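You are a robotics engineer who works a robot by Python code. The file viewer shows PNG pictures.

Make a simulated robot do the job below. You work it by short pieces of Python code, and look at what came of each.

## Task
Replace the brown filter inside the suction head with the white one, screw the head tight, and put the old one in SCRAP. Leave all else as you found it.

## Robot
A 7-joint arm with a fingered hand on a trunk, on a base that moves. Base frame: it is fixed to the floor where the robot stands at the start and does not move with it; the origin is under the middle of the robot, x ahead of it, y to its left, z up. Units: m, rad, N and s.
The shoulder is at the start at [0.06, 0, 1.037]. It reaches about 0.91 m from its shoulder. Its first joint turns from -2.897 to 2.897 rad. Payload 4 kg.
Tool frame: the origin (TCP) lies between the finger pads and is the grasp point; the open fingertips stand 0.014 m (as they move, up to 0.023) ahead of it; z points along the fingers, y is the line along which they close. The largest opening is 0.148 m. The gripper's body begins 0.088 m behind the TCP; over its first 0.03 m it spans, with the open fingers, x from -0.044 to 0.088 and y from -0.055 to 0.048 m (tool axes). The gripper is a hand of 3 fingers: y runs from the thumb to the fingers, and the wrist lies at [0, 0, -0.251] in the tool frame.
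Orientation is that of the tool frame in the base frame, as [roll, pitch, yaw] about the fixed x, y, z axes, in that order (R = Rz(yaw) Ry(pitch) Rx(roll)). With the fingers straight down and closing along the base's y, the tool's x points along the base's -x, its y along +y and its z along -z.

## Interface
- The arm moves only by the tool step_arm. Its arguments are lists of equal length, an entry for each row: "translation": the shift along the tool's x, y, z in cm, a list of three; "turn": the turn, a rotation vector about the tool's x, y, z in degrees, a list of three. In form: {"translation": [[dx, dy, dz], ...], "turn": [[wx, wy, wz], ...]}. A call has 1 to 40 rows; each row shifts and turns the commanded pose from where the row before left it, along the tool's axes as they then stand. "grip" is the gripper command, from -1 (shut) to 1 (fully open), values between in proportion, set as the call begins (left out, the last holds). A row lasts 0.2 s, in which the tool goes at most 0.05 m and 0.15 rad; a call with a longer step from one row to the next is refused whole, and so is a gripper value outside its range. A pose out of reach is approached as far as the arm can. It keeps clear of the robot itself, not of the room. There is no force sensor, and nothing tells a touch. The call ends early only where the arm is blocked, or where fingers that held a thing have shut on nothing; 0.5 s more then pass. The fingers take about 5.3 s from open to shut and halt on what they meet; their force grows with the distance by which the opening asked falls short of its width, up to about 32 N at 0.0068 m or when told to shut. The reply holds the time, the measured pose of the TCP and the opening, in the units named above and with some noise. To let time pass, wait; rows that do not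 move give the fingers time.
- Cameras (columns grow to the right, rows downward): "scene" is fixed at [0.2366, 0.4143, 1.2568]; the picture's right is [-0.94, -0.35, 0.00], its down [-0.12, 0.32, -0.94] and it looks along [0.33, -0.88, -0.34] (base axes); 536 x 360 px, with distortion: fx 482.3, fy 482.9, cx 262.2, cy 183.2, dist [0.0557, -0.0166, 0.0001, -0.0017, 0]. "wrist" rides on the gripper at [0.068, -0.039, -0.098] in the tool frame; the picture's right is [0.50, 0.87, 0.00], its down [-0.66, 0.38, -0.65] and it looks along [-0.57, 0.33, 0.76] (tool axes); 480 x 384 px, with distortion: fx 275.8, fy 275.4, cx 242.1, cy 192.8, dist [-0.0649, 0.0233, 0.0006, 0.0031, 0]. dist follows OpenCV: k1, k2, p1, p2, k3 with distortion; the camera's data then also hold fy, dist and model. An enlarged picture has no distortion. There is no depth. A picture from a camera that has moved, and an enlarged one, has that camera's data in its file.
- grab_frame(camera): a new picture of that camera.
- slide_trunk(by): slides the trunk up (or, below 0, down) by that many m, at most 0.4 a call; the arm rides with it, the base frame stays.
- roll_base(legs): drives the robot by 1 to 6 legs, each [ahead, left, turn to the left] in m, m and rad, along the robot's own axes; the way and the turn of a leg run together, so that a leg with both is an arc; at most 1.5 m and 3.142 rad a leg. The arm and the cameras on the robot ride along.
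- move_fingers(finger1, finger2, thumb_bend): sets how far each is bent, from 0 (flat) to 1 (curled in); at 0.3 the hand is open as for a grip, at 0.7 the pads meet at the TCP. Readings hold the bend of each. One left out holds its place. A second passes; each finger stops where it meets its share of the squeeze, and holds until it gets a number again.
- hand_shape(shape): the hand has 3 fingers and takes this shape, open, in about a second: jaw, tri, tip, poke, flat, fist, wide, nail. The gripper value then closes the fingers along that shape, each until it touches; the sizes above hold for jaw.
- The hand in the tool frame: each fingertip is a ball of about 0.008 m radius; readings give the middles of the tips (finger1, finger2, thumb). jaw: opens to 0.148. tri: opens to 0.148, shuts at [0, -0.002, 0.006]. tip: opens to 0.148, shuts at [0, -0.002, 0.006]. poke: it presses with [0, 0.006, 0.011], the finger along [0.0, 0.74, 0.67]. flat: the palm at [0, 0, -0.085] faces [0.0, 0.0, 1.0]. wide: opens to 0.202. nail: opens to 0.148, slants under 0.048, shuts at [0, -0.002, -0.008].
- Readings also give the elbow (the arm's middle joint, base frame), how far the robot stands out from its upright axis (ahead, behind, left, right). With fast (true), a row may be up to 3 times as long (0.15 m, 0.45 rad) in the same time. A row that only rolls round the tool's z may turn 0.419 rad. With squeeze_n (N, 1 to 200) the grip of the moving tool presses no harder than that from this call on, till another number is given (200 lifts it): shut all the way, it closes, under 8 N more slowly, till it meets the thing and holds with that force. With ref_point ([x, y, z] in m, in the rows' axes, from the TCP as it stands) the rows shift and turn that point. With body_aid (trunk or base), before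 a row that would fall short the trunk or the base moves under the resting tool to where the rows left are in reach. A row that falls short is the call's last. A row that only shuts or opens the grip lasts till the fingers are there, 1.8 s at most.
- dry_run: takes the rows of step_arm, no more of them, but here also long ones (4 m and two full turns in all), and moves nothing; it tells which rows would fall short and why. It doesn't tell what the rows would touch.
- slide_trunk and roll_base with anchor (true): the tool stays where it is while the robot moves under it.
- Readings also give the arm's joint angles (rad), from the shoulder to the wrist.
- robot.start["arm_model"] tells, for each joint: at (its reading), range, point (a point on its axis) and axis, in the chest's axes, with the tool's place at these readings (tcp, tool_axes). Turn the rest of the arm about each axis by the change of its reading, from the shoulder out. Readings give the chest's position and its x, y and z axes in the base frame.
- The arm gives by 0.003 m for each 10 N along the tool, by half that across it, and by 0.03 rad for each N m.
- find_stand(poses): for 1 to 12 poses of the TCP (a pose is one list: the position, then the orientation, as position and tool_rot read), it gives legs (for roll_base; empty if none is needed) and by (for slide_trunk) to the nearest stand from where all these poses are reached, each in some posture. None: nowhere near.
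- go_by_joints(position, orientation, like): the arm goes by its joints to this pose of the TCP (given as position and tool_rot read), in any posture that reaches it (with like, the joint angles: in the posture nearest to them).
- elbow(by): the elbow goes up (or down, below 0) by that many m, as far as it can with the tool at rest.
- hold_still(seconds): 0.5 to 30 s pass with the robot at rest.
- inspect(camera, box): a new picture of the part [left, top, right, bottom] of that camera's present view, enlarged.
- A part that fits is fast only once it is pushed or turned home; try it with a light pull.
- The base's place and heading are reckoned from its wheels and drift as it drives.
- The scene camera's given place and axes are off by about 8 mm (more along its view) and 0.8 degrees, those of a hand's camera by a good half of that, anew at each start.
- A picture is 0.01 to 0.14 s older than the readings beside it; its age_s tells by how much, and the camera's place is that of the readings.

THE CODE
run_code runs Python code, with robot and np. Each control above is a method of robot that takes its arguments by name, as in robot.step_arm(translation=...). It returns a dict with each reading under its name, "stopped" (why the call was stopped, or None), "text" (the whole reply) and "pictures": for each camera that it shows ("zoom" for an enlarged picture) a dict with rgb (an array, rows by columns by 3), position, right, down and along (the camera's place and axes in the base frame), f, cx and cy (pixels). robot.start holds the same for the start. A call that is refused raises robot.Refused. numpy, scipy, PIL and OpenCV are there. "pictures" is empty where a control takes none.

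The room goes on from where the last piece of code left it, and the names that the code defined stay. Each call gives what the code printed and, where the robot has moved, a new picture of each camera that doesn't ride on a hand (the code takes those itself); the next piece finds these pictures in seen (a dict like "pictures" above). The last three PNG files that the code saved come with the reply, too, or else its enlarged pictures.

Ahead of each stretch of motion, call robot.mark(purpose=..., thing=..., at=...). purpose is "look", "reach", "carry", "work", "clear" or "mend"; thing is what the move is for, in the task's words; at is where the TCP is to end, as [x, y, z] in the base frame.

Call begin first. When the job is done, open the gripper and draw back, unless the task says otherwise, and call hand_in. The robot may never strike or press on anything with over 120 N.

Request:
begin()

```text
The code runs in /workdir/runs/start0.
clock: 0.0
position: [0.2232, -0.2486, 1.1402]
tool_rot: [-3.141, 0.001, 3.141]
finger_gap: 0.1478
shape: jaw
bend: [0.3, 0.3, 0.3]
fingertips: [[0.0709, 0.0414, 0.0065], [-0.0705, 0.0406, 0.0061], [0.0001, -0.0813, 0.0062]]
joint angles: [0.03, -0.286, -0.744, 1.826, -0.194, 1.531, -2.316]
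elbow: [-0.0095, -0.0218, 1.3693]
trunk travel left (down, up): [-0.472, 0.118]
robot x, y, heading: [-0.0037, -0.0025, 0.002]
stands out: [0.306, 0.285, 0.313, 0.339]
chest position: [-0.0001, -0.0005, 1.0375]
chest axes: [[1.0, 0.0, 0.0], [0.0, 1.0, 0.0], [0.0, 0.0, 1.0]]
at 0 s; pictures: scene
```

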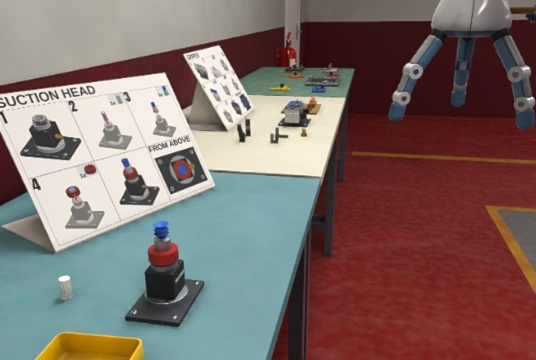

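```python
from PIL import Image
import cv2
def save(p,name,scale=1):
    im=Image.fromarray(p['rgb'].astype(np.uint8))
    if scale!=1: im=im.resize((int(im.width*scale),int(im.height*scale)),Image.LANCZOS)
    im.save(name)
print(robot.start.keys())
print(robot.start['arm_model'])
a=robot.inspect(camera='scene',box=[0,70,220,255]); save(a['pictures']['zoom'],'a.png')
print({k:v for k,v in a['pictures']['zoom'].items() if k!='rgb'}, a['pictures']['zoom']['rgb'].shape)
b=robot.inspect(camera='scene',box=[110,210,220,335]); save(b['pictures']['zoom'],'b.png')
c=robot.grab_frame(camera='wrist'); save(c['pictures']['wrist'],'c.png',2)
print({k:v for k,v in c['pictures']['wrist'].items() if k!='rgb'})
```

```text
dict_keys(['stopped', 'text', 'clock', 'position', 'tool_rot', 'finger_gap', 'shape', 'bend', 'fingertips', 'joint angles', 'elbow', 'trunk travel left (down, up)', 'robot x, y, heading', 'stands out', 'chest position', 'chest axes', 'pictures', 'arm_model'])
{'at': [0.03037, -0.28693, -0.74351, 1.82492, -0.19303, 1.53135, -2.31605], 'range': [[-2.86234, 2.86234], [-1.46608, 2.05949], [-2.56563, 2.56563], [0.03491, 2.56563], [-2.86234, 2.86234], [-2.00713, 2.00713], [-3.00197, 3.00197]], 'point': [[0.06, 0.0, -0.1617], [0.06, 0.0, 0.0002], [0.0315, 0.0009, 0.097], [-0.0102, -0.0226, 0.3306], [0.0621, -0.0989, 0.3624], [0.2236, -0.2479, 0.3537], [0.2236, -0.2479, 0.2837]], 'axis': [[0.0, 0.0, -1.0], [0.0304, 0.9995, 0.0], [-0.2829, 0.0086, 0.9591], [0.6713, 0.716, 0.1916], [0.7342, -0.6778, -0.0394], [0.6783, 0.7348, 0.0], [0.0, 0.0, -1.0]], 'slides': [False, False, False, False, False, False, False], 'tcp': [0.2235, -0.2479, 0.103], 'tool_axes': [[-1.0, 0.0002, 0.0], [0.0002, 1.0, 0.0], [0.0, 0.0, -1.0]]}
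{'position': array([0.2366, 0.4143, 1.2568]), 'right': array([-0.9357, -0.3529,  0.    ]), 'down': array([-0.1188,  0.3151, -0.9416]), 'along': array([ 0.3323, -0.881 , -0.3368]), 'f': 935.7, 'cx': 531.2, 'cy': 218.4, 'age_s': 0.038} (357, 536, 3)
{'position': array([ 0.156 , -0.2867,  1.2387]), 'right': array([-4.999e-01,  8.661e-01,  1.000e-04]), 'down': array([0.655 , 0.378 , 0.6542]), 'along': array([ 0.5666,  0.3271, -0.7562]), 'f': 275.8, 'cx': 242.1, 'cy': 192.8, 'fy': 275.4, 'dist': array([-0.0649,  0.0233,  0.0006,  0.0031,  0.    ]), 'model': 'radial', 'age_s': 0.028}
at 0 s; pictures: a.png, b.png, c.png
```

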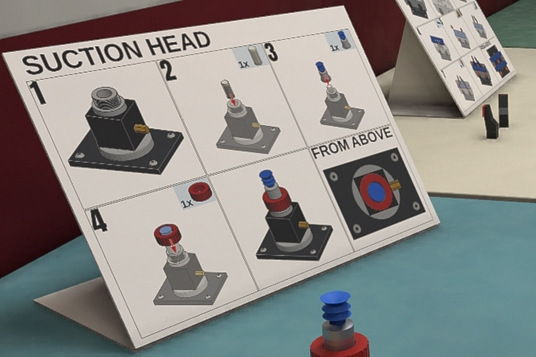

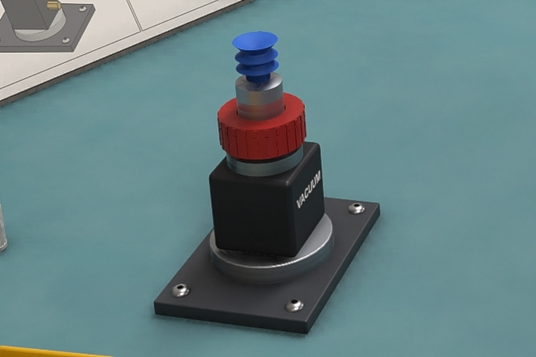

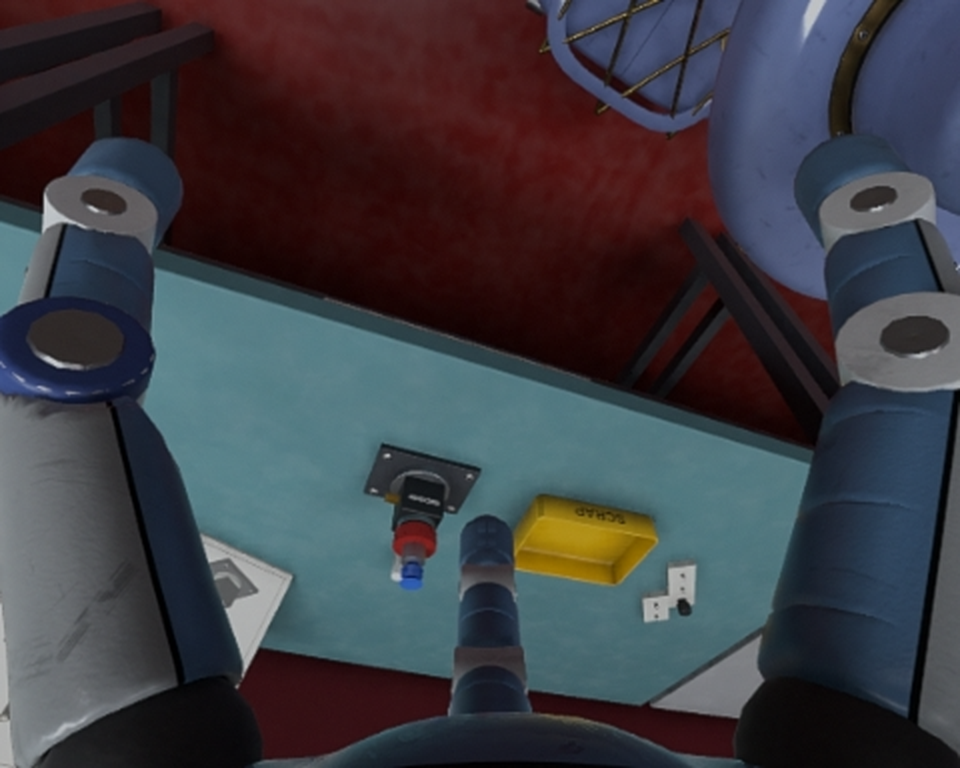

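```python
def zoom(cam,box,name=None,scale=1):
    r=robot.inspect(camera=cam,box=box); p=r['pictures']['zoom']
    if name: save(p,name,scale)
    return p
def tile(ps,name,cols=2,scale=1):
    H=max(p['rgb'].shape[0] for p in ps);W=max(p['rgb'].shape[1] for p in ps)
    rows=(len(ps)+cols-1)//cols
    im=np.zeros((H*rows,W*cols,3),np.uint8)
    for i,p in enumerate(ps):
        h,w=p['rgb'].shape[:2]; im[(i//cols)*H:(i//cols)*H+h,(i%cols)*W:(i%cols)*W+w]=p['rgb']
    save({'rgb':im},name,scale)
ps=[zoom('scene',b) for b in ([0,100,100,170],[70,85,160,155],[120,80,205,145],[35,160,130,235],[100,145,190,212],[140,135,220,200])]
tile(ps[:4],'a.png');tile(ps[4:],'b.png')
ps=[zoom('scene',[40,265,100,305]),zoom('scene',[125,215,200,275]),zoom('wrist',[170,215,260,305]),zoom('wrist',[245,230,365,326])]
tile(ps,'c.png')
```

```text
at 0 s; pictures: a.png, b.png, c.png
```

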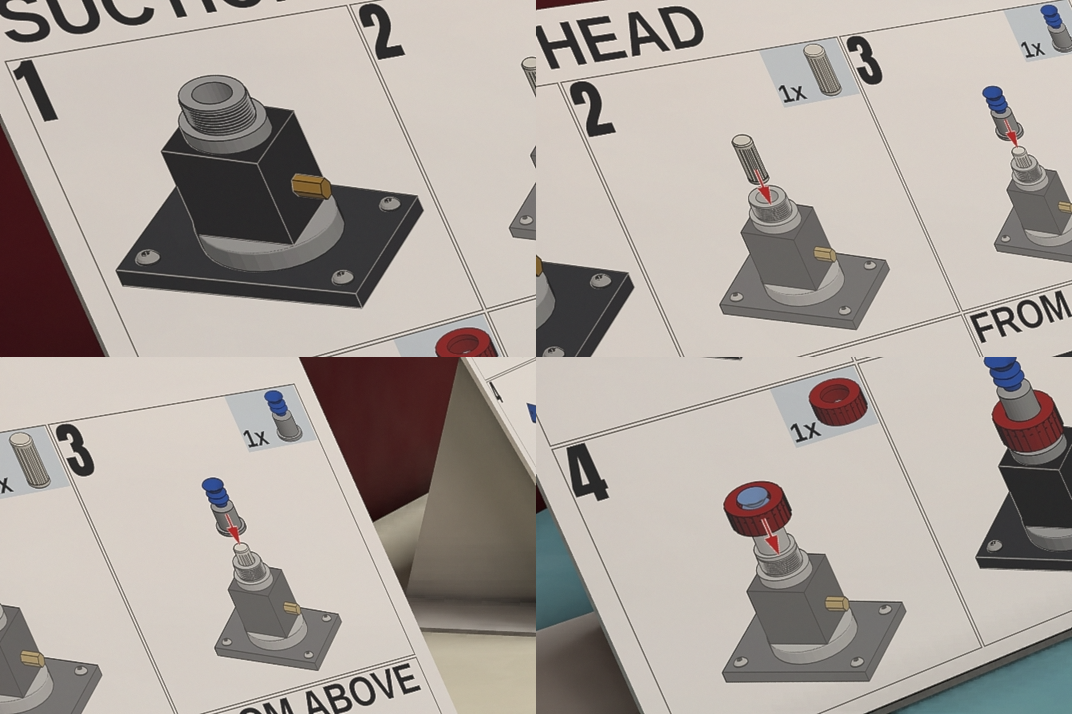

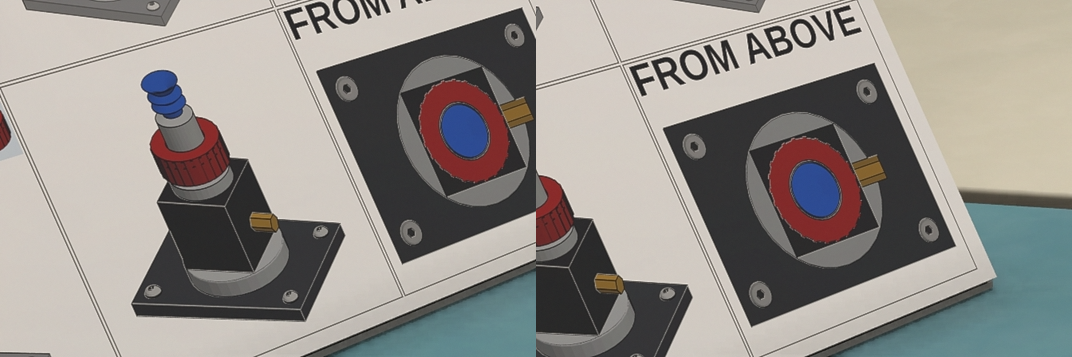

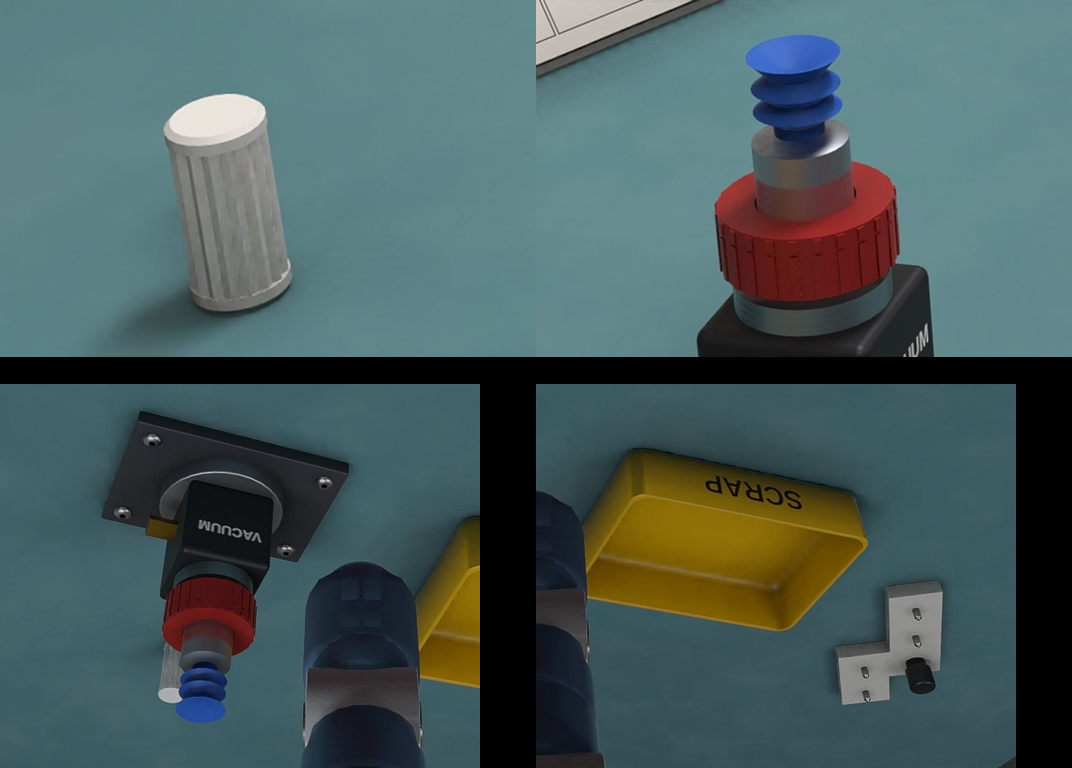

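```python
from scipy.spatial.transform import Rotation as Rot
def ray(p,u,v):
    fx=p['f'];fy=p.get('fy',fx)
    if 'dist' in p:
        K=np.array([[fx,0,p['cx']],[0,fy,p['cy']],[0,0,1.]])
        x,y=cv2.undistortPoints(np.array([[[u,v]]],float),K,np.array(p['dist'],float))[0,0]
    else: x,y=(u-p['cx'])/fx,(v-p['cy'])/fy
    d=x*np.array(p['right'])+y*np.array(p['down'])+np.array(p['along'])
    return np.array(p['position']),d/np.linalg.norm(d)
def proj(p,X):
    X=np.atleast_2d(X)-np.array(p['position'])
    c=np.stack([X@p['right'],X@p['down'],X@p['along']],1)
    fx=p['f'];fy=p.get('fy',fx)
    K=np.array([[fx,0,p['cx']],[0,fy,p['cy']],[0,0,1.]])
    return cv2.projectPoints(c,np.zeros(3),np.zeros(3),K,np.array(p.get('dist',np.zeros(5)),float))[0][:,0]
def tri(*rs):
    A=np.zeros((3,3));b=np.zeros(3)
    for o,d in rs:
        M=np.eye(3)-np.outer(d,d);A+=M;b+=M@o
    X=np.linalg.solve(A,b)
    return X,[round(float(np.linalg.norm(np.cross(X-o,d))),4) for o,d in rs]
def onz(p,u,v,z):
    o,d=ray(p,u,v);return o+d*(z-o[2])/d[2]
np.set_printoptions(precision=4,suppress=True)
S_f,S_h,W_h,W_b=ps; S_all=b['pictures']['zoom']; W0=c['pictures']['wrist']
print('cup top',tri(ray(S_h,793-536,54),ray(W_h,200,709-384)))
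print('filter top',tri(ray(S_f,215,118),ray(W_h,171,694-384)))
# screws
print('scr near +y',tri(ray(S_all,294,304),ray(W_h,324,483-384)))
print('scr near -y',tri(ray(S_all,356,208),ray(W_h,152,441-384)))
print('scr far +y',tri(ray(S_all,180,289),ray(W_h,286,551-384)))
print('corner near +y',tri(ray(S_all,306,322),ray(W_h,349,471-384)))
print('corner near +y bottom',tri(ray(S_all,307,333),ray(W_h,348,464-384)))
print({k:v for k,v in W_h.items() if k!='rgb'})
```

```text
cup top (array([ 0.5884, -0.1136,  0.9779]), [0.0029, 0.0029])
filter top (array([ 0.735 , -0.0737,  0.8854]), [0.0039, 0.0039])
scr near +y (array([ 0.5527, -0.0744,  0.8616]), [0.0034, 0.0034])
scr near -y (array([ 0.5658, -0.162 ,  0.8623]), [0.0037, 0.0037])
scr far +y (array([ 0.611 , -0.0653,  0.8621]), [0.0036, 0.0036])
corner near +y (array([ 0.5416, -0.0665,  0.8591]), [0.0031, 0.0031])
corner near +y bottom (array([ 0.5419, -0.0665,  0.8535]), [0.0038, 0.0038])
{'position': array([ 0.156 , -0.2867,  1.2387]), 'right': array([-0.4999,  0.8661,  0.0001]), 'down': array([0.655 , 0.378 , 0.6542]), 'along': array([ 0.5666,  0.3271, -0.7562]), 'f': 1153.4, 'cx': 355.9, 'cy': -93.1, 'age_s': 0.028}
at 0 s; pictures: none, as the robot has not moved
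```

```python
S0=robot.start['pictures']['scene']
zt=0.852
print('edge scene',[onz(S0,u,v,zt) for u,v in [(322,178),(300,270),(272,358)]])
print('edge wrist',[onz(W0,u/2,v/2,zt) for u,v in [(160,268),(480,366),(800,462)]])
print('bin bottom near',[onz(W_b,u-536,v-384,zt) for u,v in [(635,448),(857,493)]])
for zz in (0.88,0.89):print('bin rim',[onz(W_b,u-536,v-384,zz) for u,v in [(635,494),(868,538),(788,632)]])
print('bin rim tri',tri(ray(S0,143,338),ray(W_b,635-536,494-384)))
print('board',[onz(S0,u,v,zt) for u,v in [(55,251),(215,186),(3,226)]])
print('S_h f',S_h['f'],'S_f',S_f['f'])
ax=np.array([0.5884,-0.1136])
def zat(p,u,v,ax):
    o,d=ray(p,u,v); t=((ax-o[:2])@d[:2])/(d[:2]@d[:2]); return o+t*d,t
for n,(u,v),w in [('cup',(793,54),94),('holder top',(801,140),98),('ring top',(805,199),182),('ring bot',(809,260),182),('collar bot',(814,298),160)]:
    X,t=zat(S_h,u-536,v,ax); dep=(X-S_h['position'])@S_h['along']; print(n,X,'dia',w*dep/S_h['f']*0.98)
fa=np.array([0.735,-0.0737])
for n,(u,v),w in [('f top',(215,118),102),('f bot',(242,283),102)]:
    X,t=zat(S_f,u,v,fa); dep=(X-S_f['position'])@S_f['along']; print(n,X,'dia',w*dep/S_f['f']*0.93)
D=[np.pi,0,np.pi]
print(robot.find_stand(poses=[[0.588,-0.114,0.93]+D,[0.588,-0.114,1.03]+D,[0.735,-0.074,0.87]+D,[0.735,-0.074,0.98]+D,[0.56,0.06,0.92]+D]))
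```

```text
edge scene [array([ 0.5062, -0.7358,  0.852 ]), array([ 0.4269, -0.2677,  0.852 ]), array([ 0.3988, -0.0502,  0.852 ])]
edge wrist [array([ 0.4677, -0.4071,  0.852 ]), array([ 0.4274, -0.1344,  0.852 ]), array([0.3705, 0.2278, 0.852 ])]
bin bottom near [array([0.5523, 0.0133, 0.852 ]), array([0.5214, 0.1528, 0.852 ])]
bin rim [array([0.5576, 0.0143, 0.88  ]), array([0.5252, 0.156 , 0.88  ]), array([0.6323, 0.1834, 0.88  ])]
bin rim [array([0.5464, 0.0059, 0.89  ]), array([0.515 , 0.1437, 0.89  ]), array([0.619 , 0.1703, 0.89  ])]
bin rim tri (array([0.5454, 0.0072, 0.8867]), [0.0032, 0.0032])
board [array([ 0.8539, -0.1812,  0.852 ]), array([ 0.737 , -0.5847,  0.852 ]), array([ 1.0254, -0.2304,  0.852 ])]
S_h f 2884.8 S_f 4333.1
cup [ 0.5875 -0.1142  0.975 ] dia 0.021622794719942058
holder top [ 0.5872 -0.1144  0.9526] dia 0.02279608215361656
ring top [ 0.5873 -0.1143  0.937 ] dia 0.042659000099358385
ring bot [ 0.5874 -0.1142  0.9206] dia 0.042998123918493884
collar bot [ 0.587  -0.1145  0.9102] dia 0.037996720384135936
f top [ 0.7342 -0.0746  0.8812] dia 0.015817358845522173
f bot [ 0.734  -0.0747  0.8493] dia 0.01605440498576209
{'stopped': None, 'text': 'legs: [[0.15, -0.075, 0.0]]\nby: 0.1', 'legs': [[0.15, -0.075, 0.0]], 'by': 0.1, 'pictures': {}}
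at 0 s; pictures: scene
```

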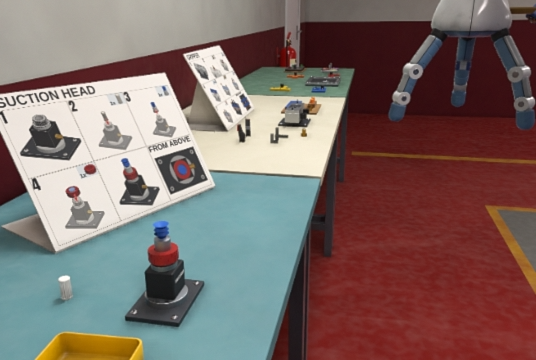

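```python
print('leg feet',onz(W0,690/2,222/2,0),onz(W0,212/2,38/2,0))
print('base outline',[onz(W0,u/2,v/2,z) for z in (0.1,0.25) for u,v in [(548,50),(600,105),(665,132)]])
AM=robot.start['arm_model']
q0=np.array(AM['at']);PT=np.array(AM['point']);AX=np.array(AM['axis']);RNG=np.array(AM['range'])
def fk(q):
    R=np.eye(3);t=np.zeros(3);pts=[]
    for i in range(7):
        pts.append(R@PT[i]+t)
        Ri=Rot.from_rotvec(AX[i]/np.linalg.norm(AX[i])*(q[i]-q0[i])).as_matrix()
        t=R@(PT[i]-Ri@PT[i])+t;R=R@Ri
    return R@np.array(AM['tcp'])+t,R@np.array(AM['tool_axes']).T,pts
from scipy.optimize import least_squares
def Rdown(yaw): return Rot.from_euler('xyz',[np.pi,0,yaw]).as_matrix()
def ik(P,R,chest,qi):
    def f(q):
        p,r,_=fk(q); return np.r_[(p+chest-P)*10,Rot.from_matrix(r@R.T).as_rotvec(),(q-qi)*0.01]
    s=least_squares(f,np.clip(qi,RNG[:,0]+1e-3,RNG[:,1]-1e-3),bounds=(RNG[:,0],RNG[:,1]));return s.x,np.abs(s.fun[:6]).max()
for bx,h in[(0.08,0),(0.1,0.06),(0.1,0.1)]:
    print(bx,h)
    for P in ([0.588,-0.114,1.05],[0.588,-0.114,0.93],[0.735,-0.074,0.87],[0.735,-0.074,0.97],[0.585,0.09,0.92],[0.55,-0.25,0.86]):
        print(P,*ik(np.array(P),Rdown(np.pi-0.5),np.array([bx,0,1.0375+h]),q0))
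save(zoom('wrist',[240,0,440,230]),'a.png',2)
r=robot.grab_frame(camera='scene');print(r.keys());print(r['text'])
```

```text
leg feet [ 0.3916  0.415  -0.    ] [ 0.5678 -0.6703  0.    ]
base outline [array([ 0.2535, -0.0981,  0.1   ]), array([0.2813, 0.041 , 0.1   ]), array([0.256 , 0.1825, 0.1   ]), array([ 0.2407, -0.123 ,  0.25  ]), array([ 0.2648, -0.0022,  0.25  ]), array([0.2428, 0.1207, 0.25  ])]
0.08 0
[0.588, -0.114, 1.05] [-0.195   0.3643 -0.5906  1.5046  0.2054  1.3352 -1.4842] 8.315252398949793e-05
[0.588, -0.114, 0.93] [-0.1789  0.4816 -0.5596  1.7295  0.2936  1.015  -1.557 ] 7.587853970145644e-05
[0.735, -0.074, 0.87] [-0.0888  0.9477 -0.4319  1.0684  0.3738  1.1967 -1.3872] 0.00021098497158416493
[0.735, -0.074, 0.97] [-0.0707  0.8709 -0.4516  0.8932  0.3434  1.4378 -1.3503] 0.00034320157461949577
[0.585, 0.09, 0.92] [-0.5925  0.463  -0.5035  1.7765  0.2644  0.9697 -1.0884] 0.00013313902155632278
[0.55, -0.25, 0.86] [ 0.1662  0.6382 -0.5169  1.7214  0.3898  0.886  -1.9196] 3.963846727920135e-05
0.1 0.06
[0.588, -0.114, 1.05] [-0.2105  0.351  -0.589   1.7147  0.2118  1.14   -1.5103] 8.05525444557049e-05
[0.588, -0.114, 0.93] [-0.1619  0.5303 -0.5348  1.8706  0.3548  0.836  -1.6249] 7.06547426448395e-05
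[0.735, -0.074, 0.87] [-0.1068  0.9669 -0.4211  1.2366  0.4059  1.0199 -1.4345] 0.00011698389472694134
[0.735, -0.074, 0.97] [-0.1184  0.838  -0.4613  1.1567  0.3595  1.2236 -1.4006] 0.00017054605547857016
[0.585, 0.09, 0.92] [-0.6101  0.5226 -0.5012  1.9118  0.3436  0.7923 -1.1504] 0.00014705789065592347
[0.55, -0.25, 0.86] [ 0.2216  0.708  -0.4563  1.8174  0.449   0.7205 -1.9969] 7.91178225848624e-05
0.1 0.1
[0.588, -0.114, 1.05] [-0.2012  0.4006 -0.5794  1.7812  0.251   1.034  -1.5424] 7.734494385502765e-05
[0.588, -0.114, 0.93] [-0.1316  0.6064 -0.4973  1.8936  0.4128  0.7443 -1.6706] 6.99479764036817e-05
[0.735, -0.074, 0.87] [-0.0961  1.0332 -0.4011  1.2379  0.4242  0.952  -1.4449] 0.00010597714459016259
[0.735, -0.074, 0.97] [-0.1169  0.8827 -0.4473  1.2023  0.3772  1.1362 -1.4151] 0.00014395013267557515
[0.585, 0.09, 0.92] [-0.5937  0.6069 -0.4824  1.9312  0.4212  0.7039 -1.2126] 0.00014359391675693555
[0.55, -0.25, 0.86] [ 0.2628  0.7875 -0.4008  1.8149  0.4827  0.6376 -2.0229] 0.00010784403457162487
dict_keys(['stopped', 'text', 'taken', 'pictures'])
taken
at 0 s; pictures: a.png
```

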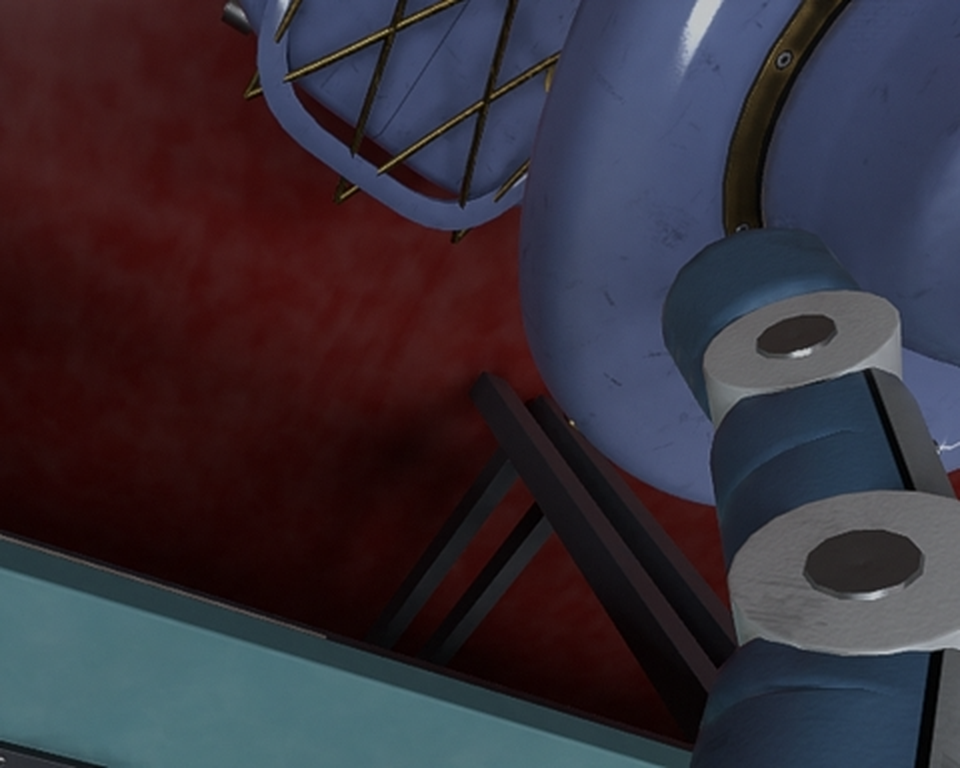

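```python
for i in range(3):
    p=robot.grab_frame(camera='wrist')['pictures']['wrist'];print(p['position'],p['right'],p['down'],p['along'])
robot.mark(purpose='reach',thing='suction head',at=[0.323,-0.248,1.14])
r=robot.roll_base(legs=[[0.10,0.0,0.0]]);print(r['text'])
W1=robot.grab_frame(camera='wrist')['pictures']['wrist'];save(W1,'a.png',2)
print({k:v for k,v in W1.items() if k!='rgb'})
S1=robot.grab_frame(camera='scene')['pictures']['scene'];print({k:v for k,v in S1.items() if k!='rgb'})
```

```text
[ 0.156  -0.2867  1.2387] [-0.4999  0.8661  0.0001] [0.655  0.378  0.6542] [ 0.5666  0.3271 -0.7562]
[ 0.156  -0.2867  1.2387] [-0.4999  0.8661  0.0001] [0.655  0.378  0.6542] [ 0.5666  0.3271 -0.7562]
[ 0.156  -0.2867  1.2387] [-0.4999  0.8661  0.0001] [0.655  0.378  0.6542] [ 0.5666  0.3271 -0.7562]
clock: 1.5
position: [0.3243, -0.2472, 1.1398]
tool_rot: [-3.141, 0.001, -3.141]
finger_gap: 0.1478
shape: jaw
bend: [0.3, 0.3, 0.3]
fingertips: [[0.0709, 0.0414, 0.0065], [-0.0705, 0.0406, 0.0061], [0.0001, -0.0813, 0.0062]]
joint angles: [0.03, -0.286, -0.744, 1.826, -0.194, 1.531, -2.316]
elbow: [0.0892, -0.023, 1.3668]
trunk travel left (down, up): [-0.472, 0.118]
robot x, y, heading: [0.1014, 0.0002, 0.002]
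stands out: [0.306, 0.319, 0.313, 0.339]
chest position: [0.1, -0.0001, 1.0371]
chest axes: [[1.0, 0.0021, -0.0003], [-0.0021, 1.0, 0.0], [0.0003, 0.0, 1.0]]
{'position': array([ 0.2562, -0.2866,  1.2377]), 'right': array([-0.502 ,  0.8649, -0.0006]), 'down': array([0.6551, 0.3806, 0.6526]), 'along': array([ 0.5647,  0.3272, -0.7577]), 'f': 275.8, 'cx': 242.1, 'cy': 192.8, 'fy': 275.4, 'dist': array([-0.0649,  0.0233,  0.0006,  0.0031,  0.    ]), 'model': 'radial', 'age_s': 0.041}
{'position': array([0.2366, 0.4143, 1.2568]), 'right': array([-0.9357, -0.3529,  0.    ]), 'down': array([-0.1188,  0.3151, -0.9416]), 'along': array([ 0.3323, -0.881 , -0.3368]), 'f': 482.3, 'cx': 262.2, 'cy': 183.2, 'fy': 482.9, 'dist': array([ 0.0557, -0.0166,  0.0001, -0.0017,  0.    ]), 'model': 'radial', 'age_s': 0.051}
at 2 s; pictures: scene, a.png
```

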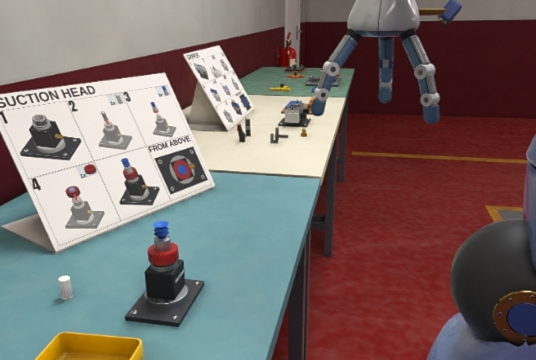

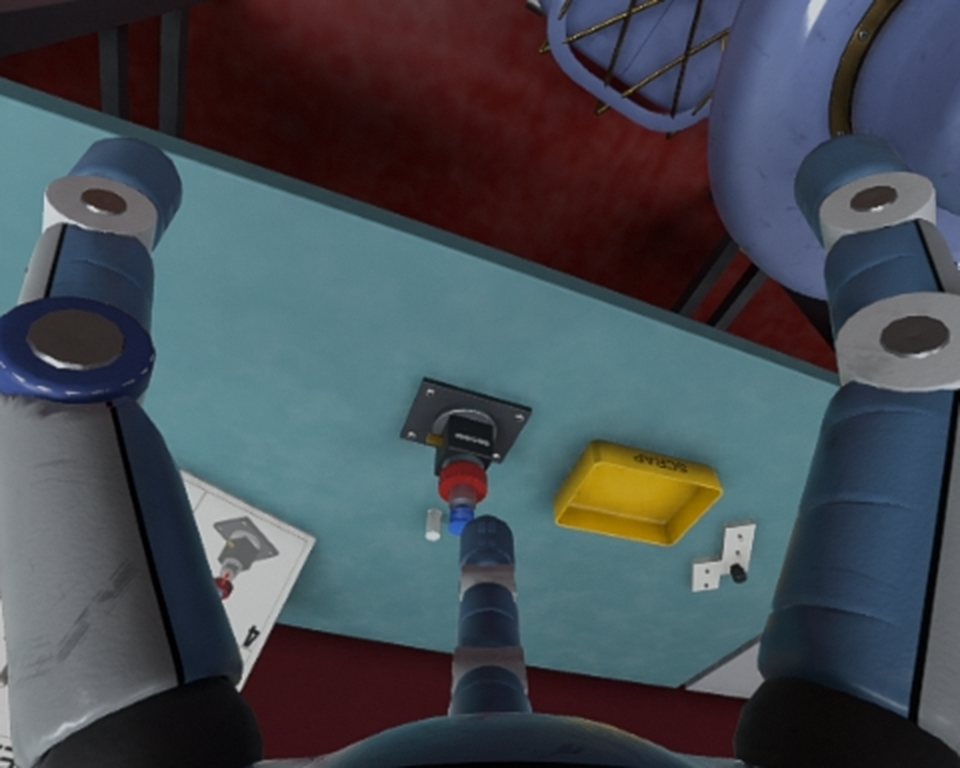

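```python
import time,pickle
Rtc=np.array([[0.5,0.86603,0],[-0.65497,0.37815,-0.65422],[-0.56657,0.32711,0.75630]]).T
Rtc=Rot.from_matrix(Rtc).as_matrix()
ttc=np.array([0.06755,-0.039,-0.098])
def camR(p): return Rot.from_matrix(np.array([p['right'],p['down'],p['along']]).T).as_matrix()
def toolpose(p):
    R=camR(p)@Rtc.T; return np.array(p['position'])-R@ttc,R
def now():
    return toolpose(robot.grab_frame(camera='wrist')['pictures']['wrist'])
def mosaic(k=3,box=(0,0,480,384)):
    f=275.8*k;x0,y0,x1,y1=box
    W,H=int((x1-x0)*k),int((y1-y0)*k);cx,cy=(242.1-x0)*k,(192.8-y0)*k
    out=np.zeros((H,W,3),np.uint8);w,h=480/k,384/k
    nx=int(np.ceil((x1-x0-w)/(w*0.9)))+1;ny=int(np.ceil((y1-y0-h)/(h*0.9)))+1
    for yy in np.linspace(y0,y1-h,ny):
        for xx in np.linspace(x0,x1-w,nx):
            p=zoom('wrist',[int(xx),int(yy),int(xx+w),int(yy+h)]);s=f/p['f']
            M=np.array([[s,0,cx-s*p['cx']],[0,s,cy-s*p['cy']]])
            im=cv2.warpAffine(p['rgb'].astype(np.uint8),M,(W,H),flags=cv2.INTER_CUBIC,borderMode=cv2.BORDER_REPLICATE)
            m=cv2.warpAffine(np.ones(p['rgb'].shape[:2],np.uint8),M,(W,H),flags=cv2.INTER_NEAREST)>0
            out[m]=im[m]
    q=dict(p);q.update(rgb=out,f=f,cx=cx,cy=cy);return q
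P_,R_=now();CMD={'P':P_.copy(),'R':R_.copy(),'yaw':np.pi}
print(P_,Rot.from_matrix(R_).as_euler('xyz'))
def gval(w): return float(np.clip(2*w/0.148-1,-1,1))
def rows_from(poses):
    P,R=CMD['P'],CMD['R'];T=[];U=[]
    for P2,R2 in poses:
        T.append((R.T@(P2-P)*100).tolist());U.append(np.degrees(Rot.from_matrix(R.T@R2).as_rotvec()).tolist());P,R=P2,R2
    return T,U
def plan(wps,step=0.03,ang=0.145):
    P,y=CMD['P'],CMD['yaw'];poses=[]
    for wp in wps:
        P2=np.array(wp[0],float);y2=y if wp[1] is None else wp[1];st=wp[2] if len(wp)>2 else step
        n=max(1,int(np.ceil(max(np.linalg.norm(P2-P)/st,abs(y2-y)/ang)-1e-9)))
        for i in range(1,n+1): poses.append((P+(P2-P)*i/n,Rdown(y+(y2-y)*i/n)))
        P,y=P2,y2
    return poses,y
def report(r):
    P,R=now();e=Rot.from_matrix(R@CMD['R'].T).as_rotvec()
    print('t',r['clock'],'stop',r['stopped'],'P',P,'err mm',np.round((P-CMD['P'])*1000,1),'rot',e,'gap',r['finger_gap'],'bend',r['bend'],'q',r['joint angles'])
    print('   tips',r['fingertips'])
def go(wps,step=0.03,ang=0.145,**kw):
    poses,y=plan(wps,step,ang)
    for i in range(0,len(poses),40):
        T,U=rows_from(poses[i:i+40]);r=robot.step_arm(translation=T,turn=U,**kw)
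        CMD['P'],CMD['R']=poses[i:i+40][-1]
        if r['stopped']: print(r['text']);break
    CMD['yaw']=y;report(r);return r
t=time.time();M1=mosaic(3,(120,140,400,330));print(time.time()-t)
poses,y=plan([([0.50,-0.15,1.08],np.pi-1.6),([0.588,-0.114,1.03],np.pi-3.2),([0.588,-0.114,0.935],np.pi-4.7)])
T,U=rows_from(poses);print(robot.dry_run(translation=T,turn=U)['text'])
robot.mark(purpose='reach',thing='red ring nut of the suction head',at=[0.588,-0.114,0.94])
r=go([([0.50,-0.15,1.08],np.pi-1.59)])
MA=mosaic(3);save(MA,'a.png')
```

```text
[ 0.3235 -0.2476  1.1395] [-3.14   -0.0015 -3.1393]
2.517068386077881
every row is in reach
fingertips at the last pose, as now bent (base frame): [[0.549, -0.185, 0.93], [0.547, -0.043, 0.93], [0.671, -0.113, 0.93]]
t 4.2 stop None P [ 0.5003 -0.1489  1.0804] err mm [0.3 1.1 0.4] rot [0.0015 0.003  0.0008] gap 0.1478 bend [0.3, 0.3, 0.3] q [0.033, 0.042, -0.394, 1.77, 0.016, 1.335, -0.408]
   tips [[0.0709, 0.0414, 0.0065], [-0.0705, 0.0406, 0.0061], [0.0001, -0.0813, 0.0062]]
at 4 s; pictures: scene, a.png
```

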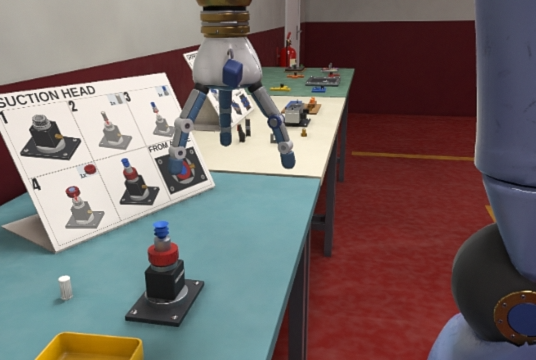

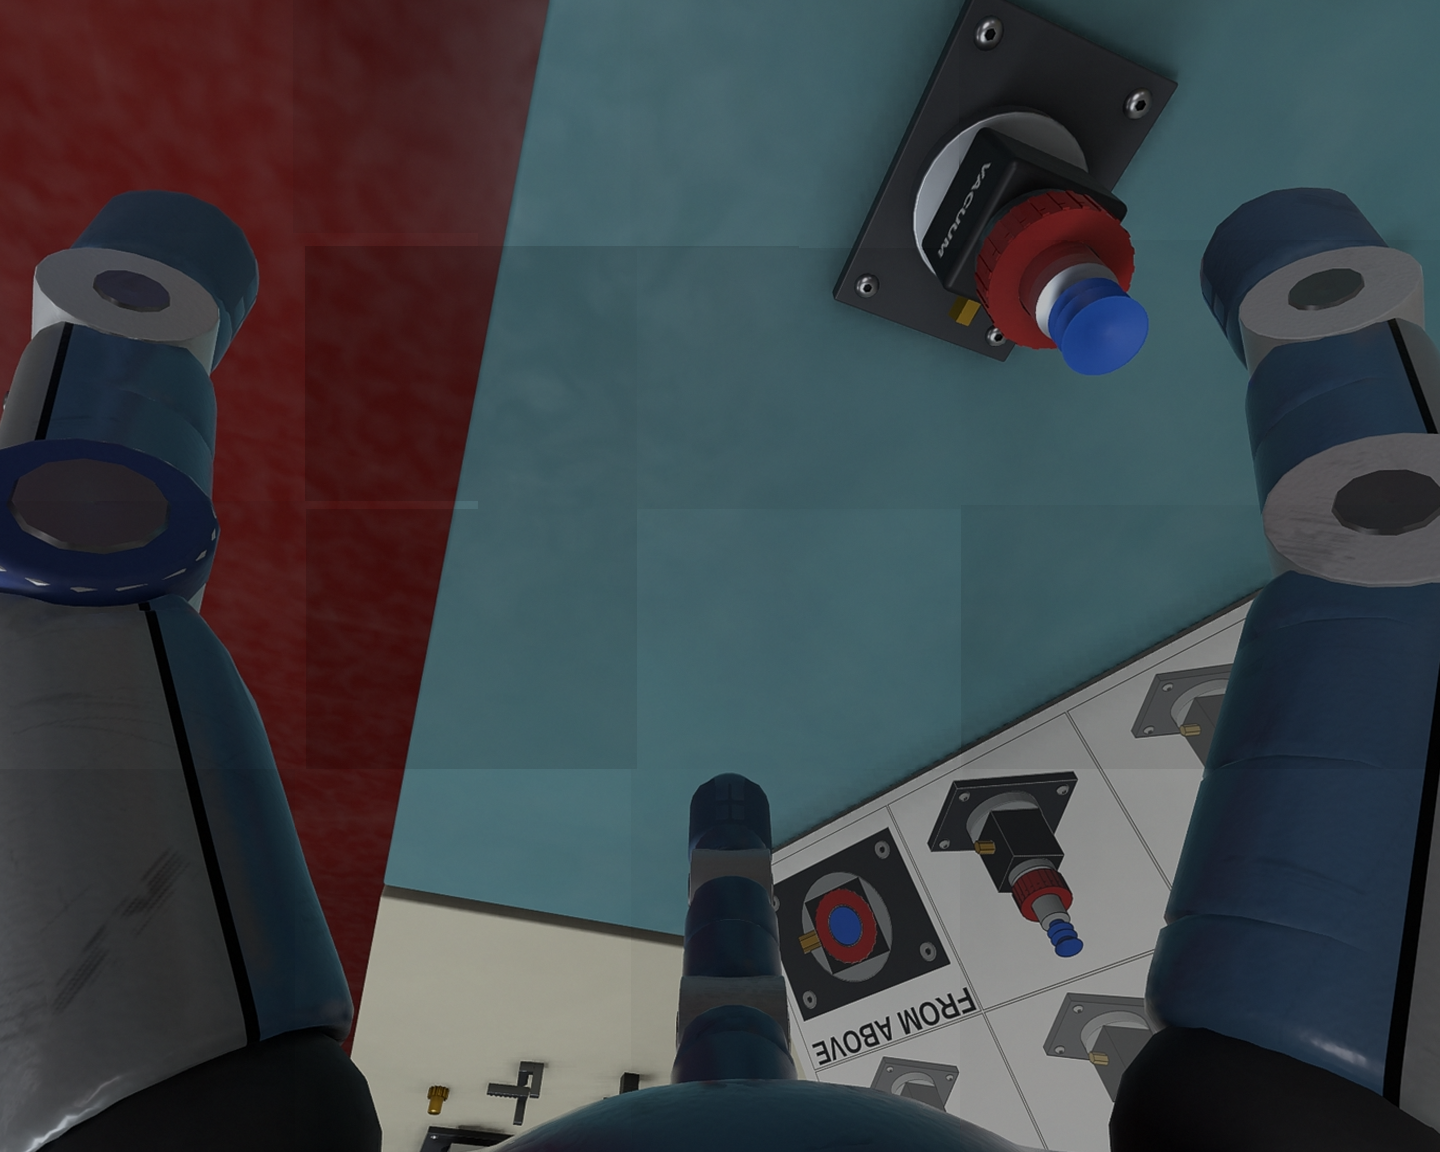

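```python
r=go([([0.586,-0.114,1.035],np.pi-3.1)])
MB=mosaic(3);save(MB,'a.png')
```

```text
t 7.0 stop None P [ 0.5878 -0.1137  1.0354] err mm [1.8 0.3 0.4] rot [ 0.0014  0.0007 -0.0031] gap 0.1478 bend [0.3, 0.3, 0.3] q [-0.105, 0.288, -0.457, 1.621, 0.133, 1.264, 1.159]
   tips [[0.0709, 0.0414, 0.0065], [-0.0705, 0.0406, 0.0061], [0.0001, -0.0813, 0.0062]]
at 7 s; pictures: scene, a.png
```

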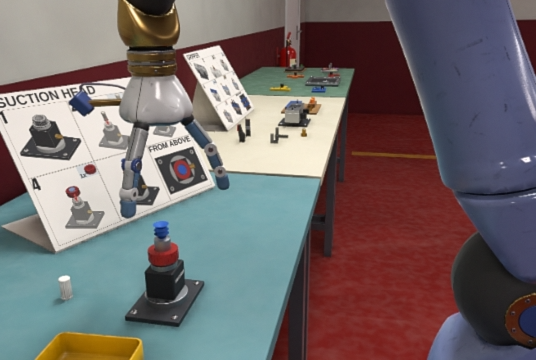

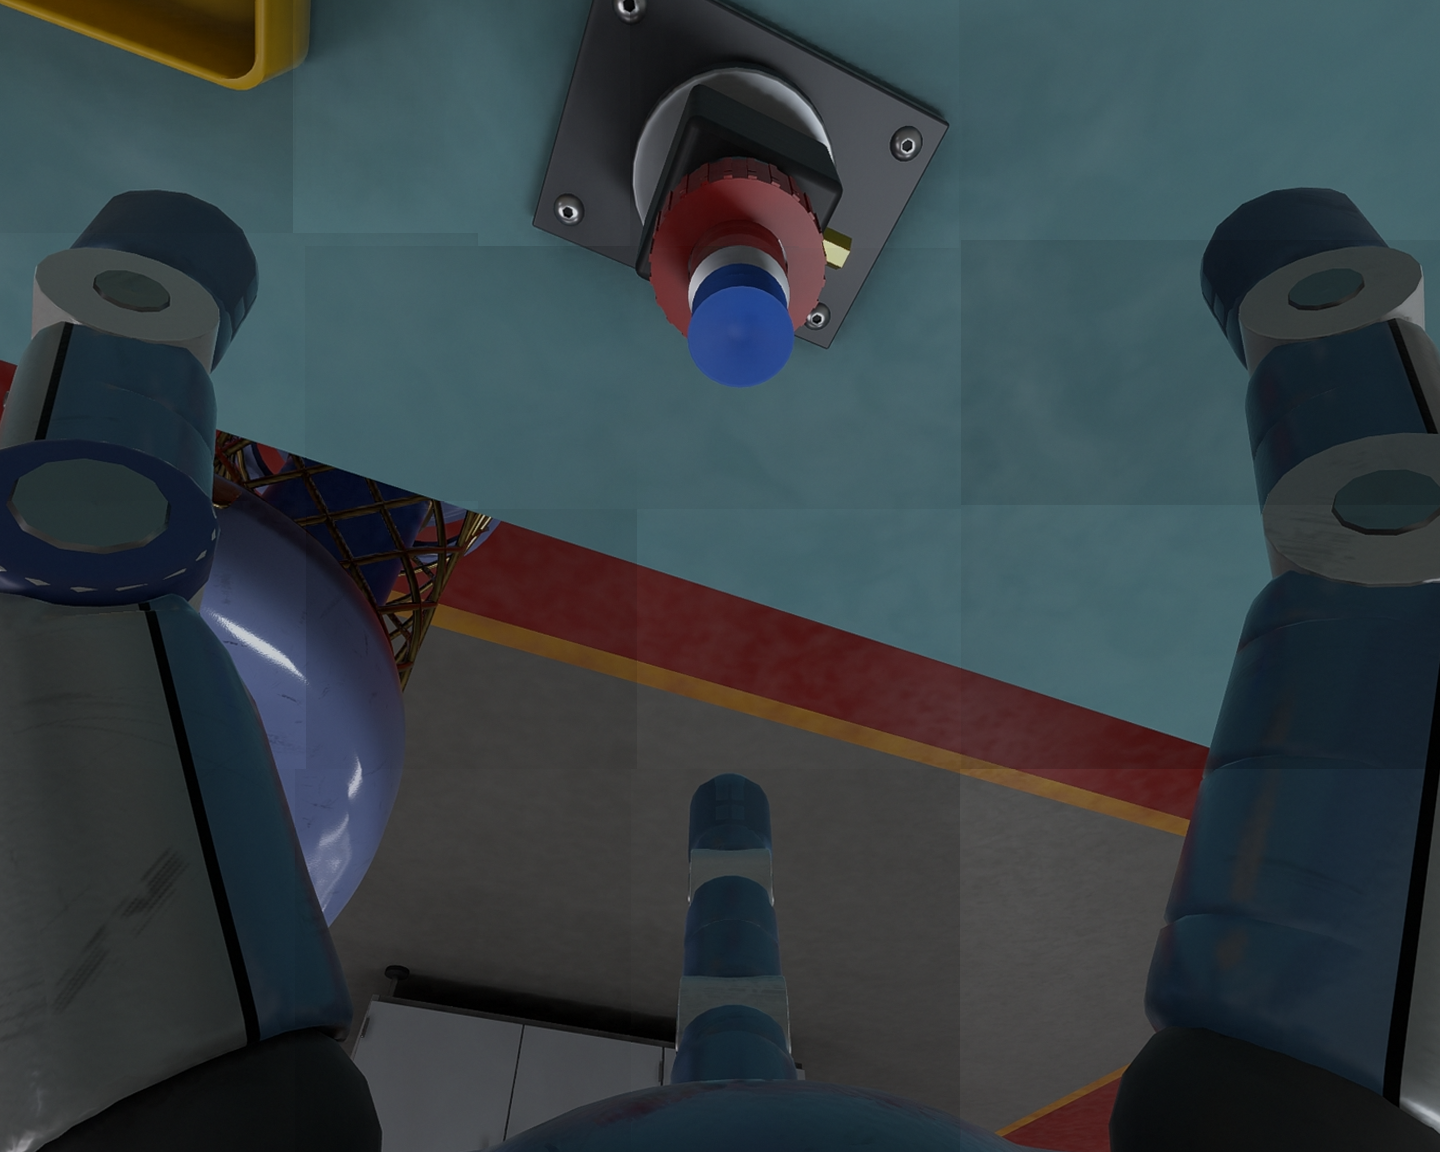

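```python
r=go([([0.586,-0.115,0.965],np.pi-4.74)],grip=gval(0.085))
MC=mosaic(3);save(MC,'a.png');save(M1,'b.png')
```

```text
t 9.9 stop None P [ 0.588  -0.1157  0.967 ] err mm [ 2.  -0.7  2. ] rot [-0.0006 -0.0005 -0.0052] gap 0.0846 bend [0.47, 0.47, 0.47] q [-0.33, 0.414, -0.754, 1.758, 0.314, 1.094, 2.648]
   tips [[0.0445, 0.0251, 0.0047], [-0.043, 0.0249, 0.0063], [0.0006, -0.051, 0.0066]]
at 10 s; pictures: scene, a.png, b.png
```

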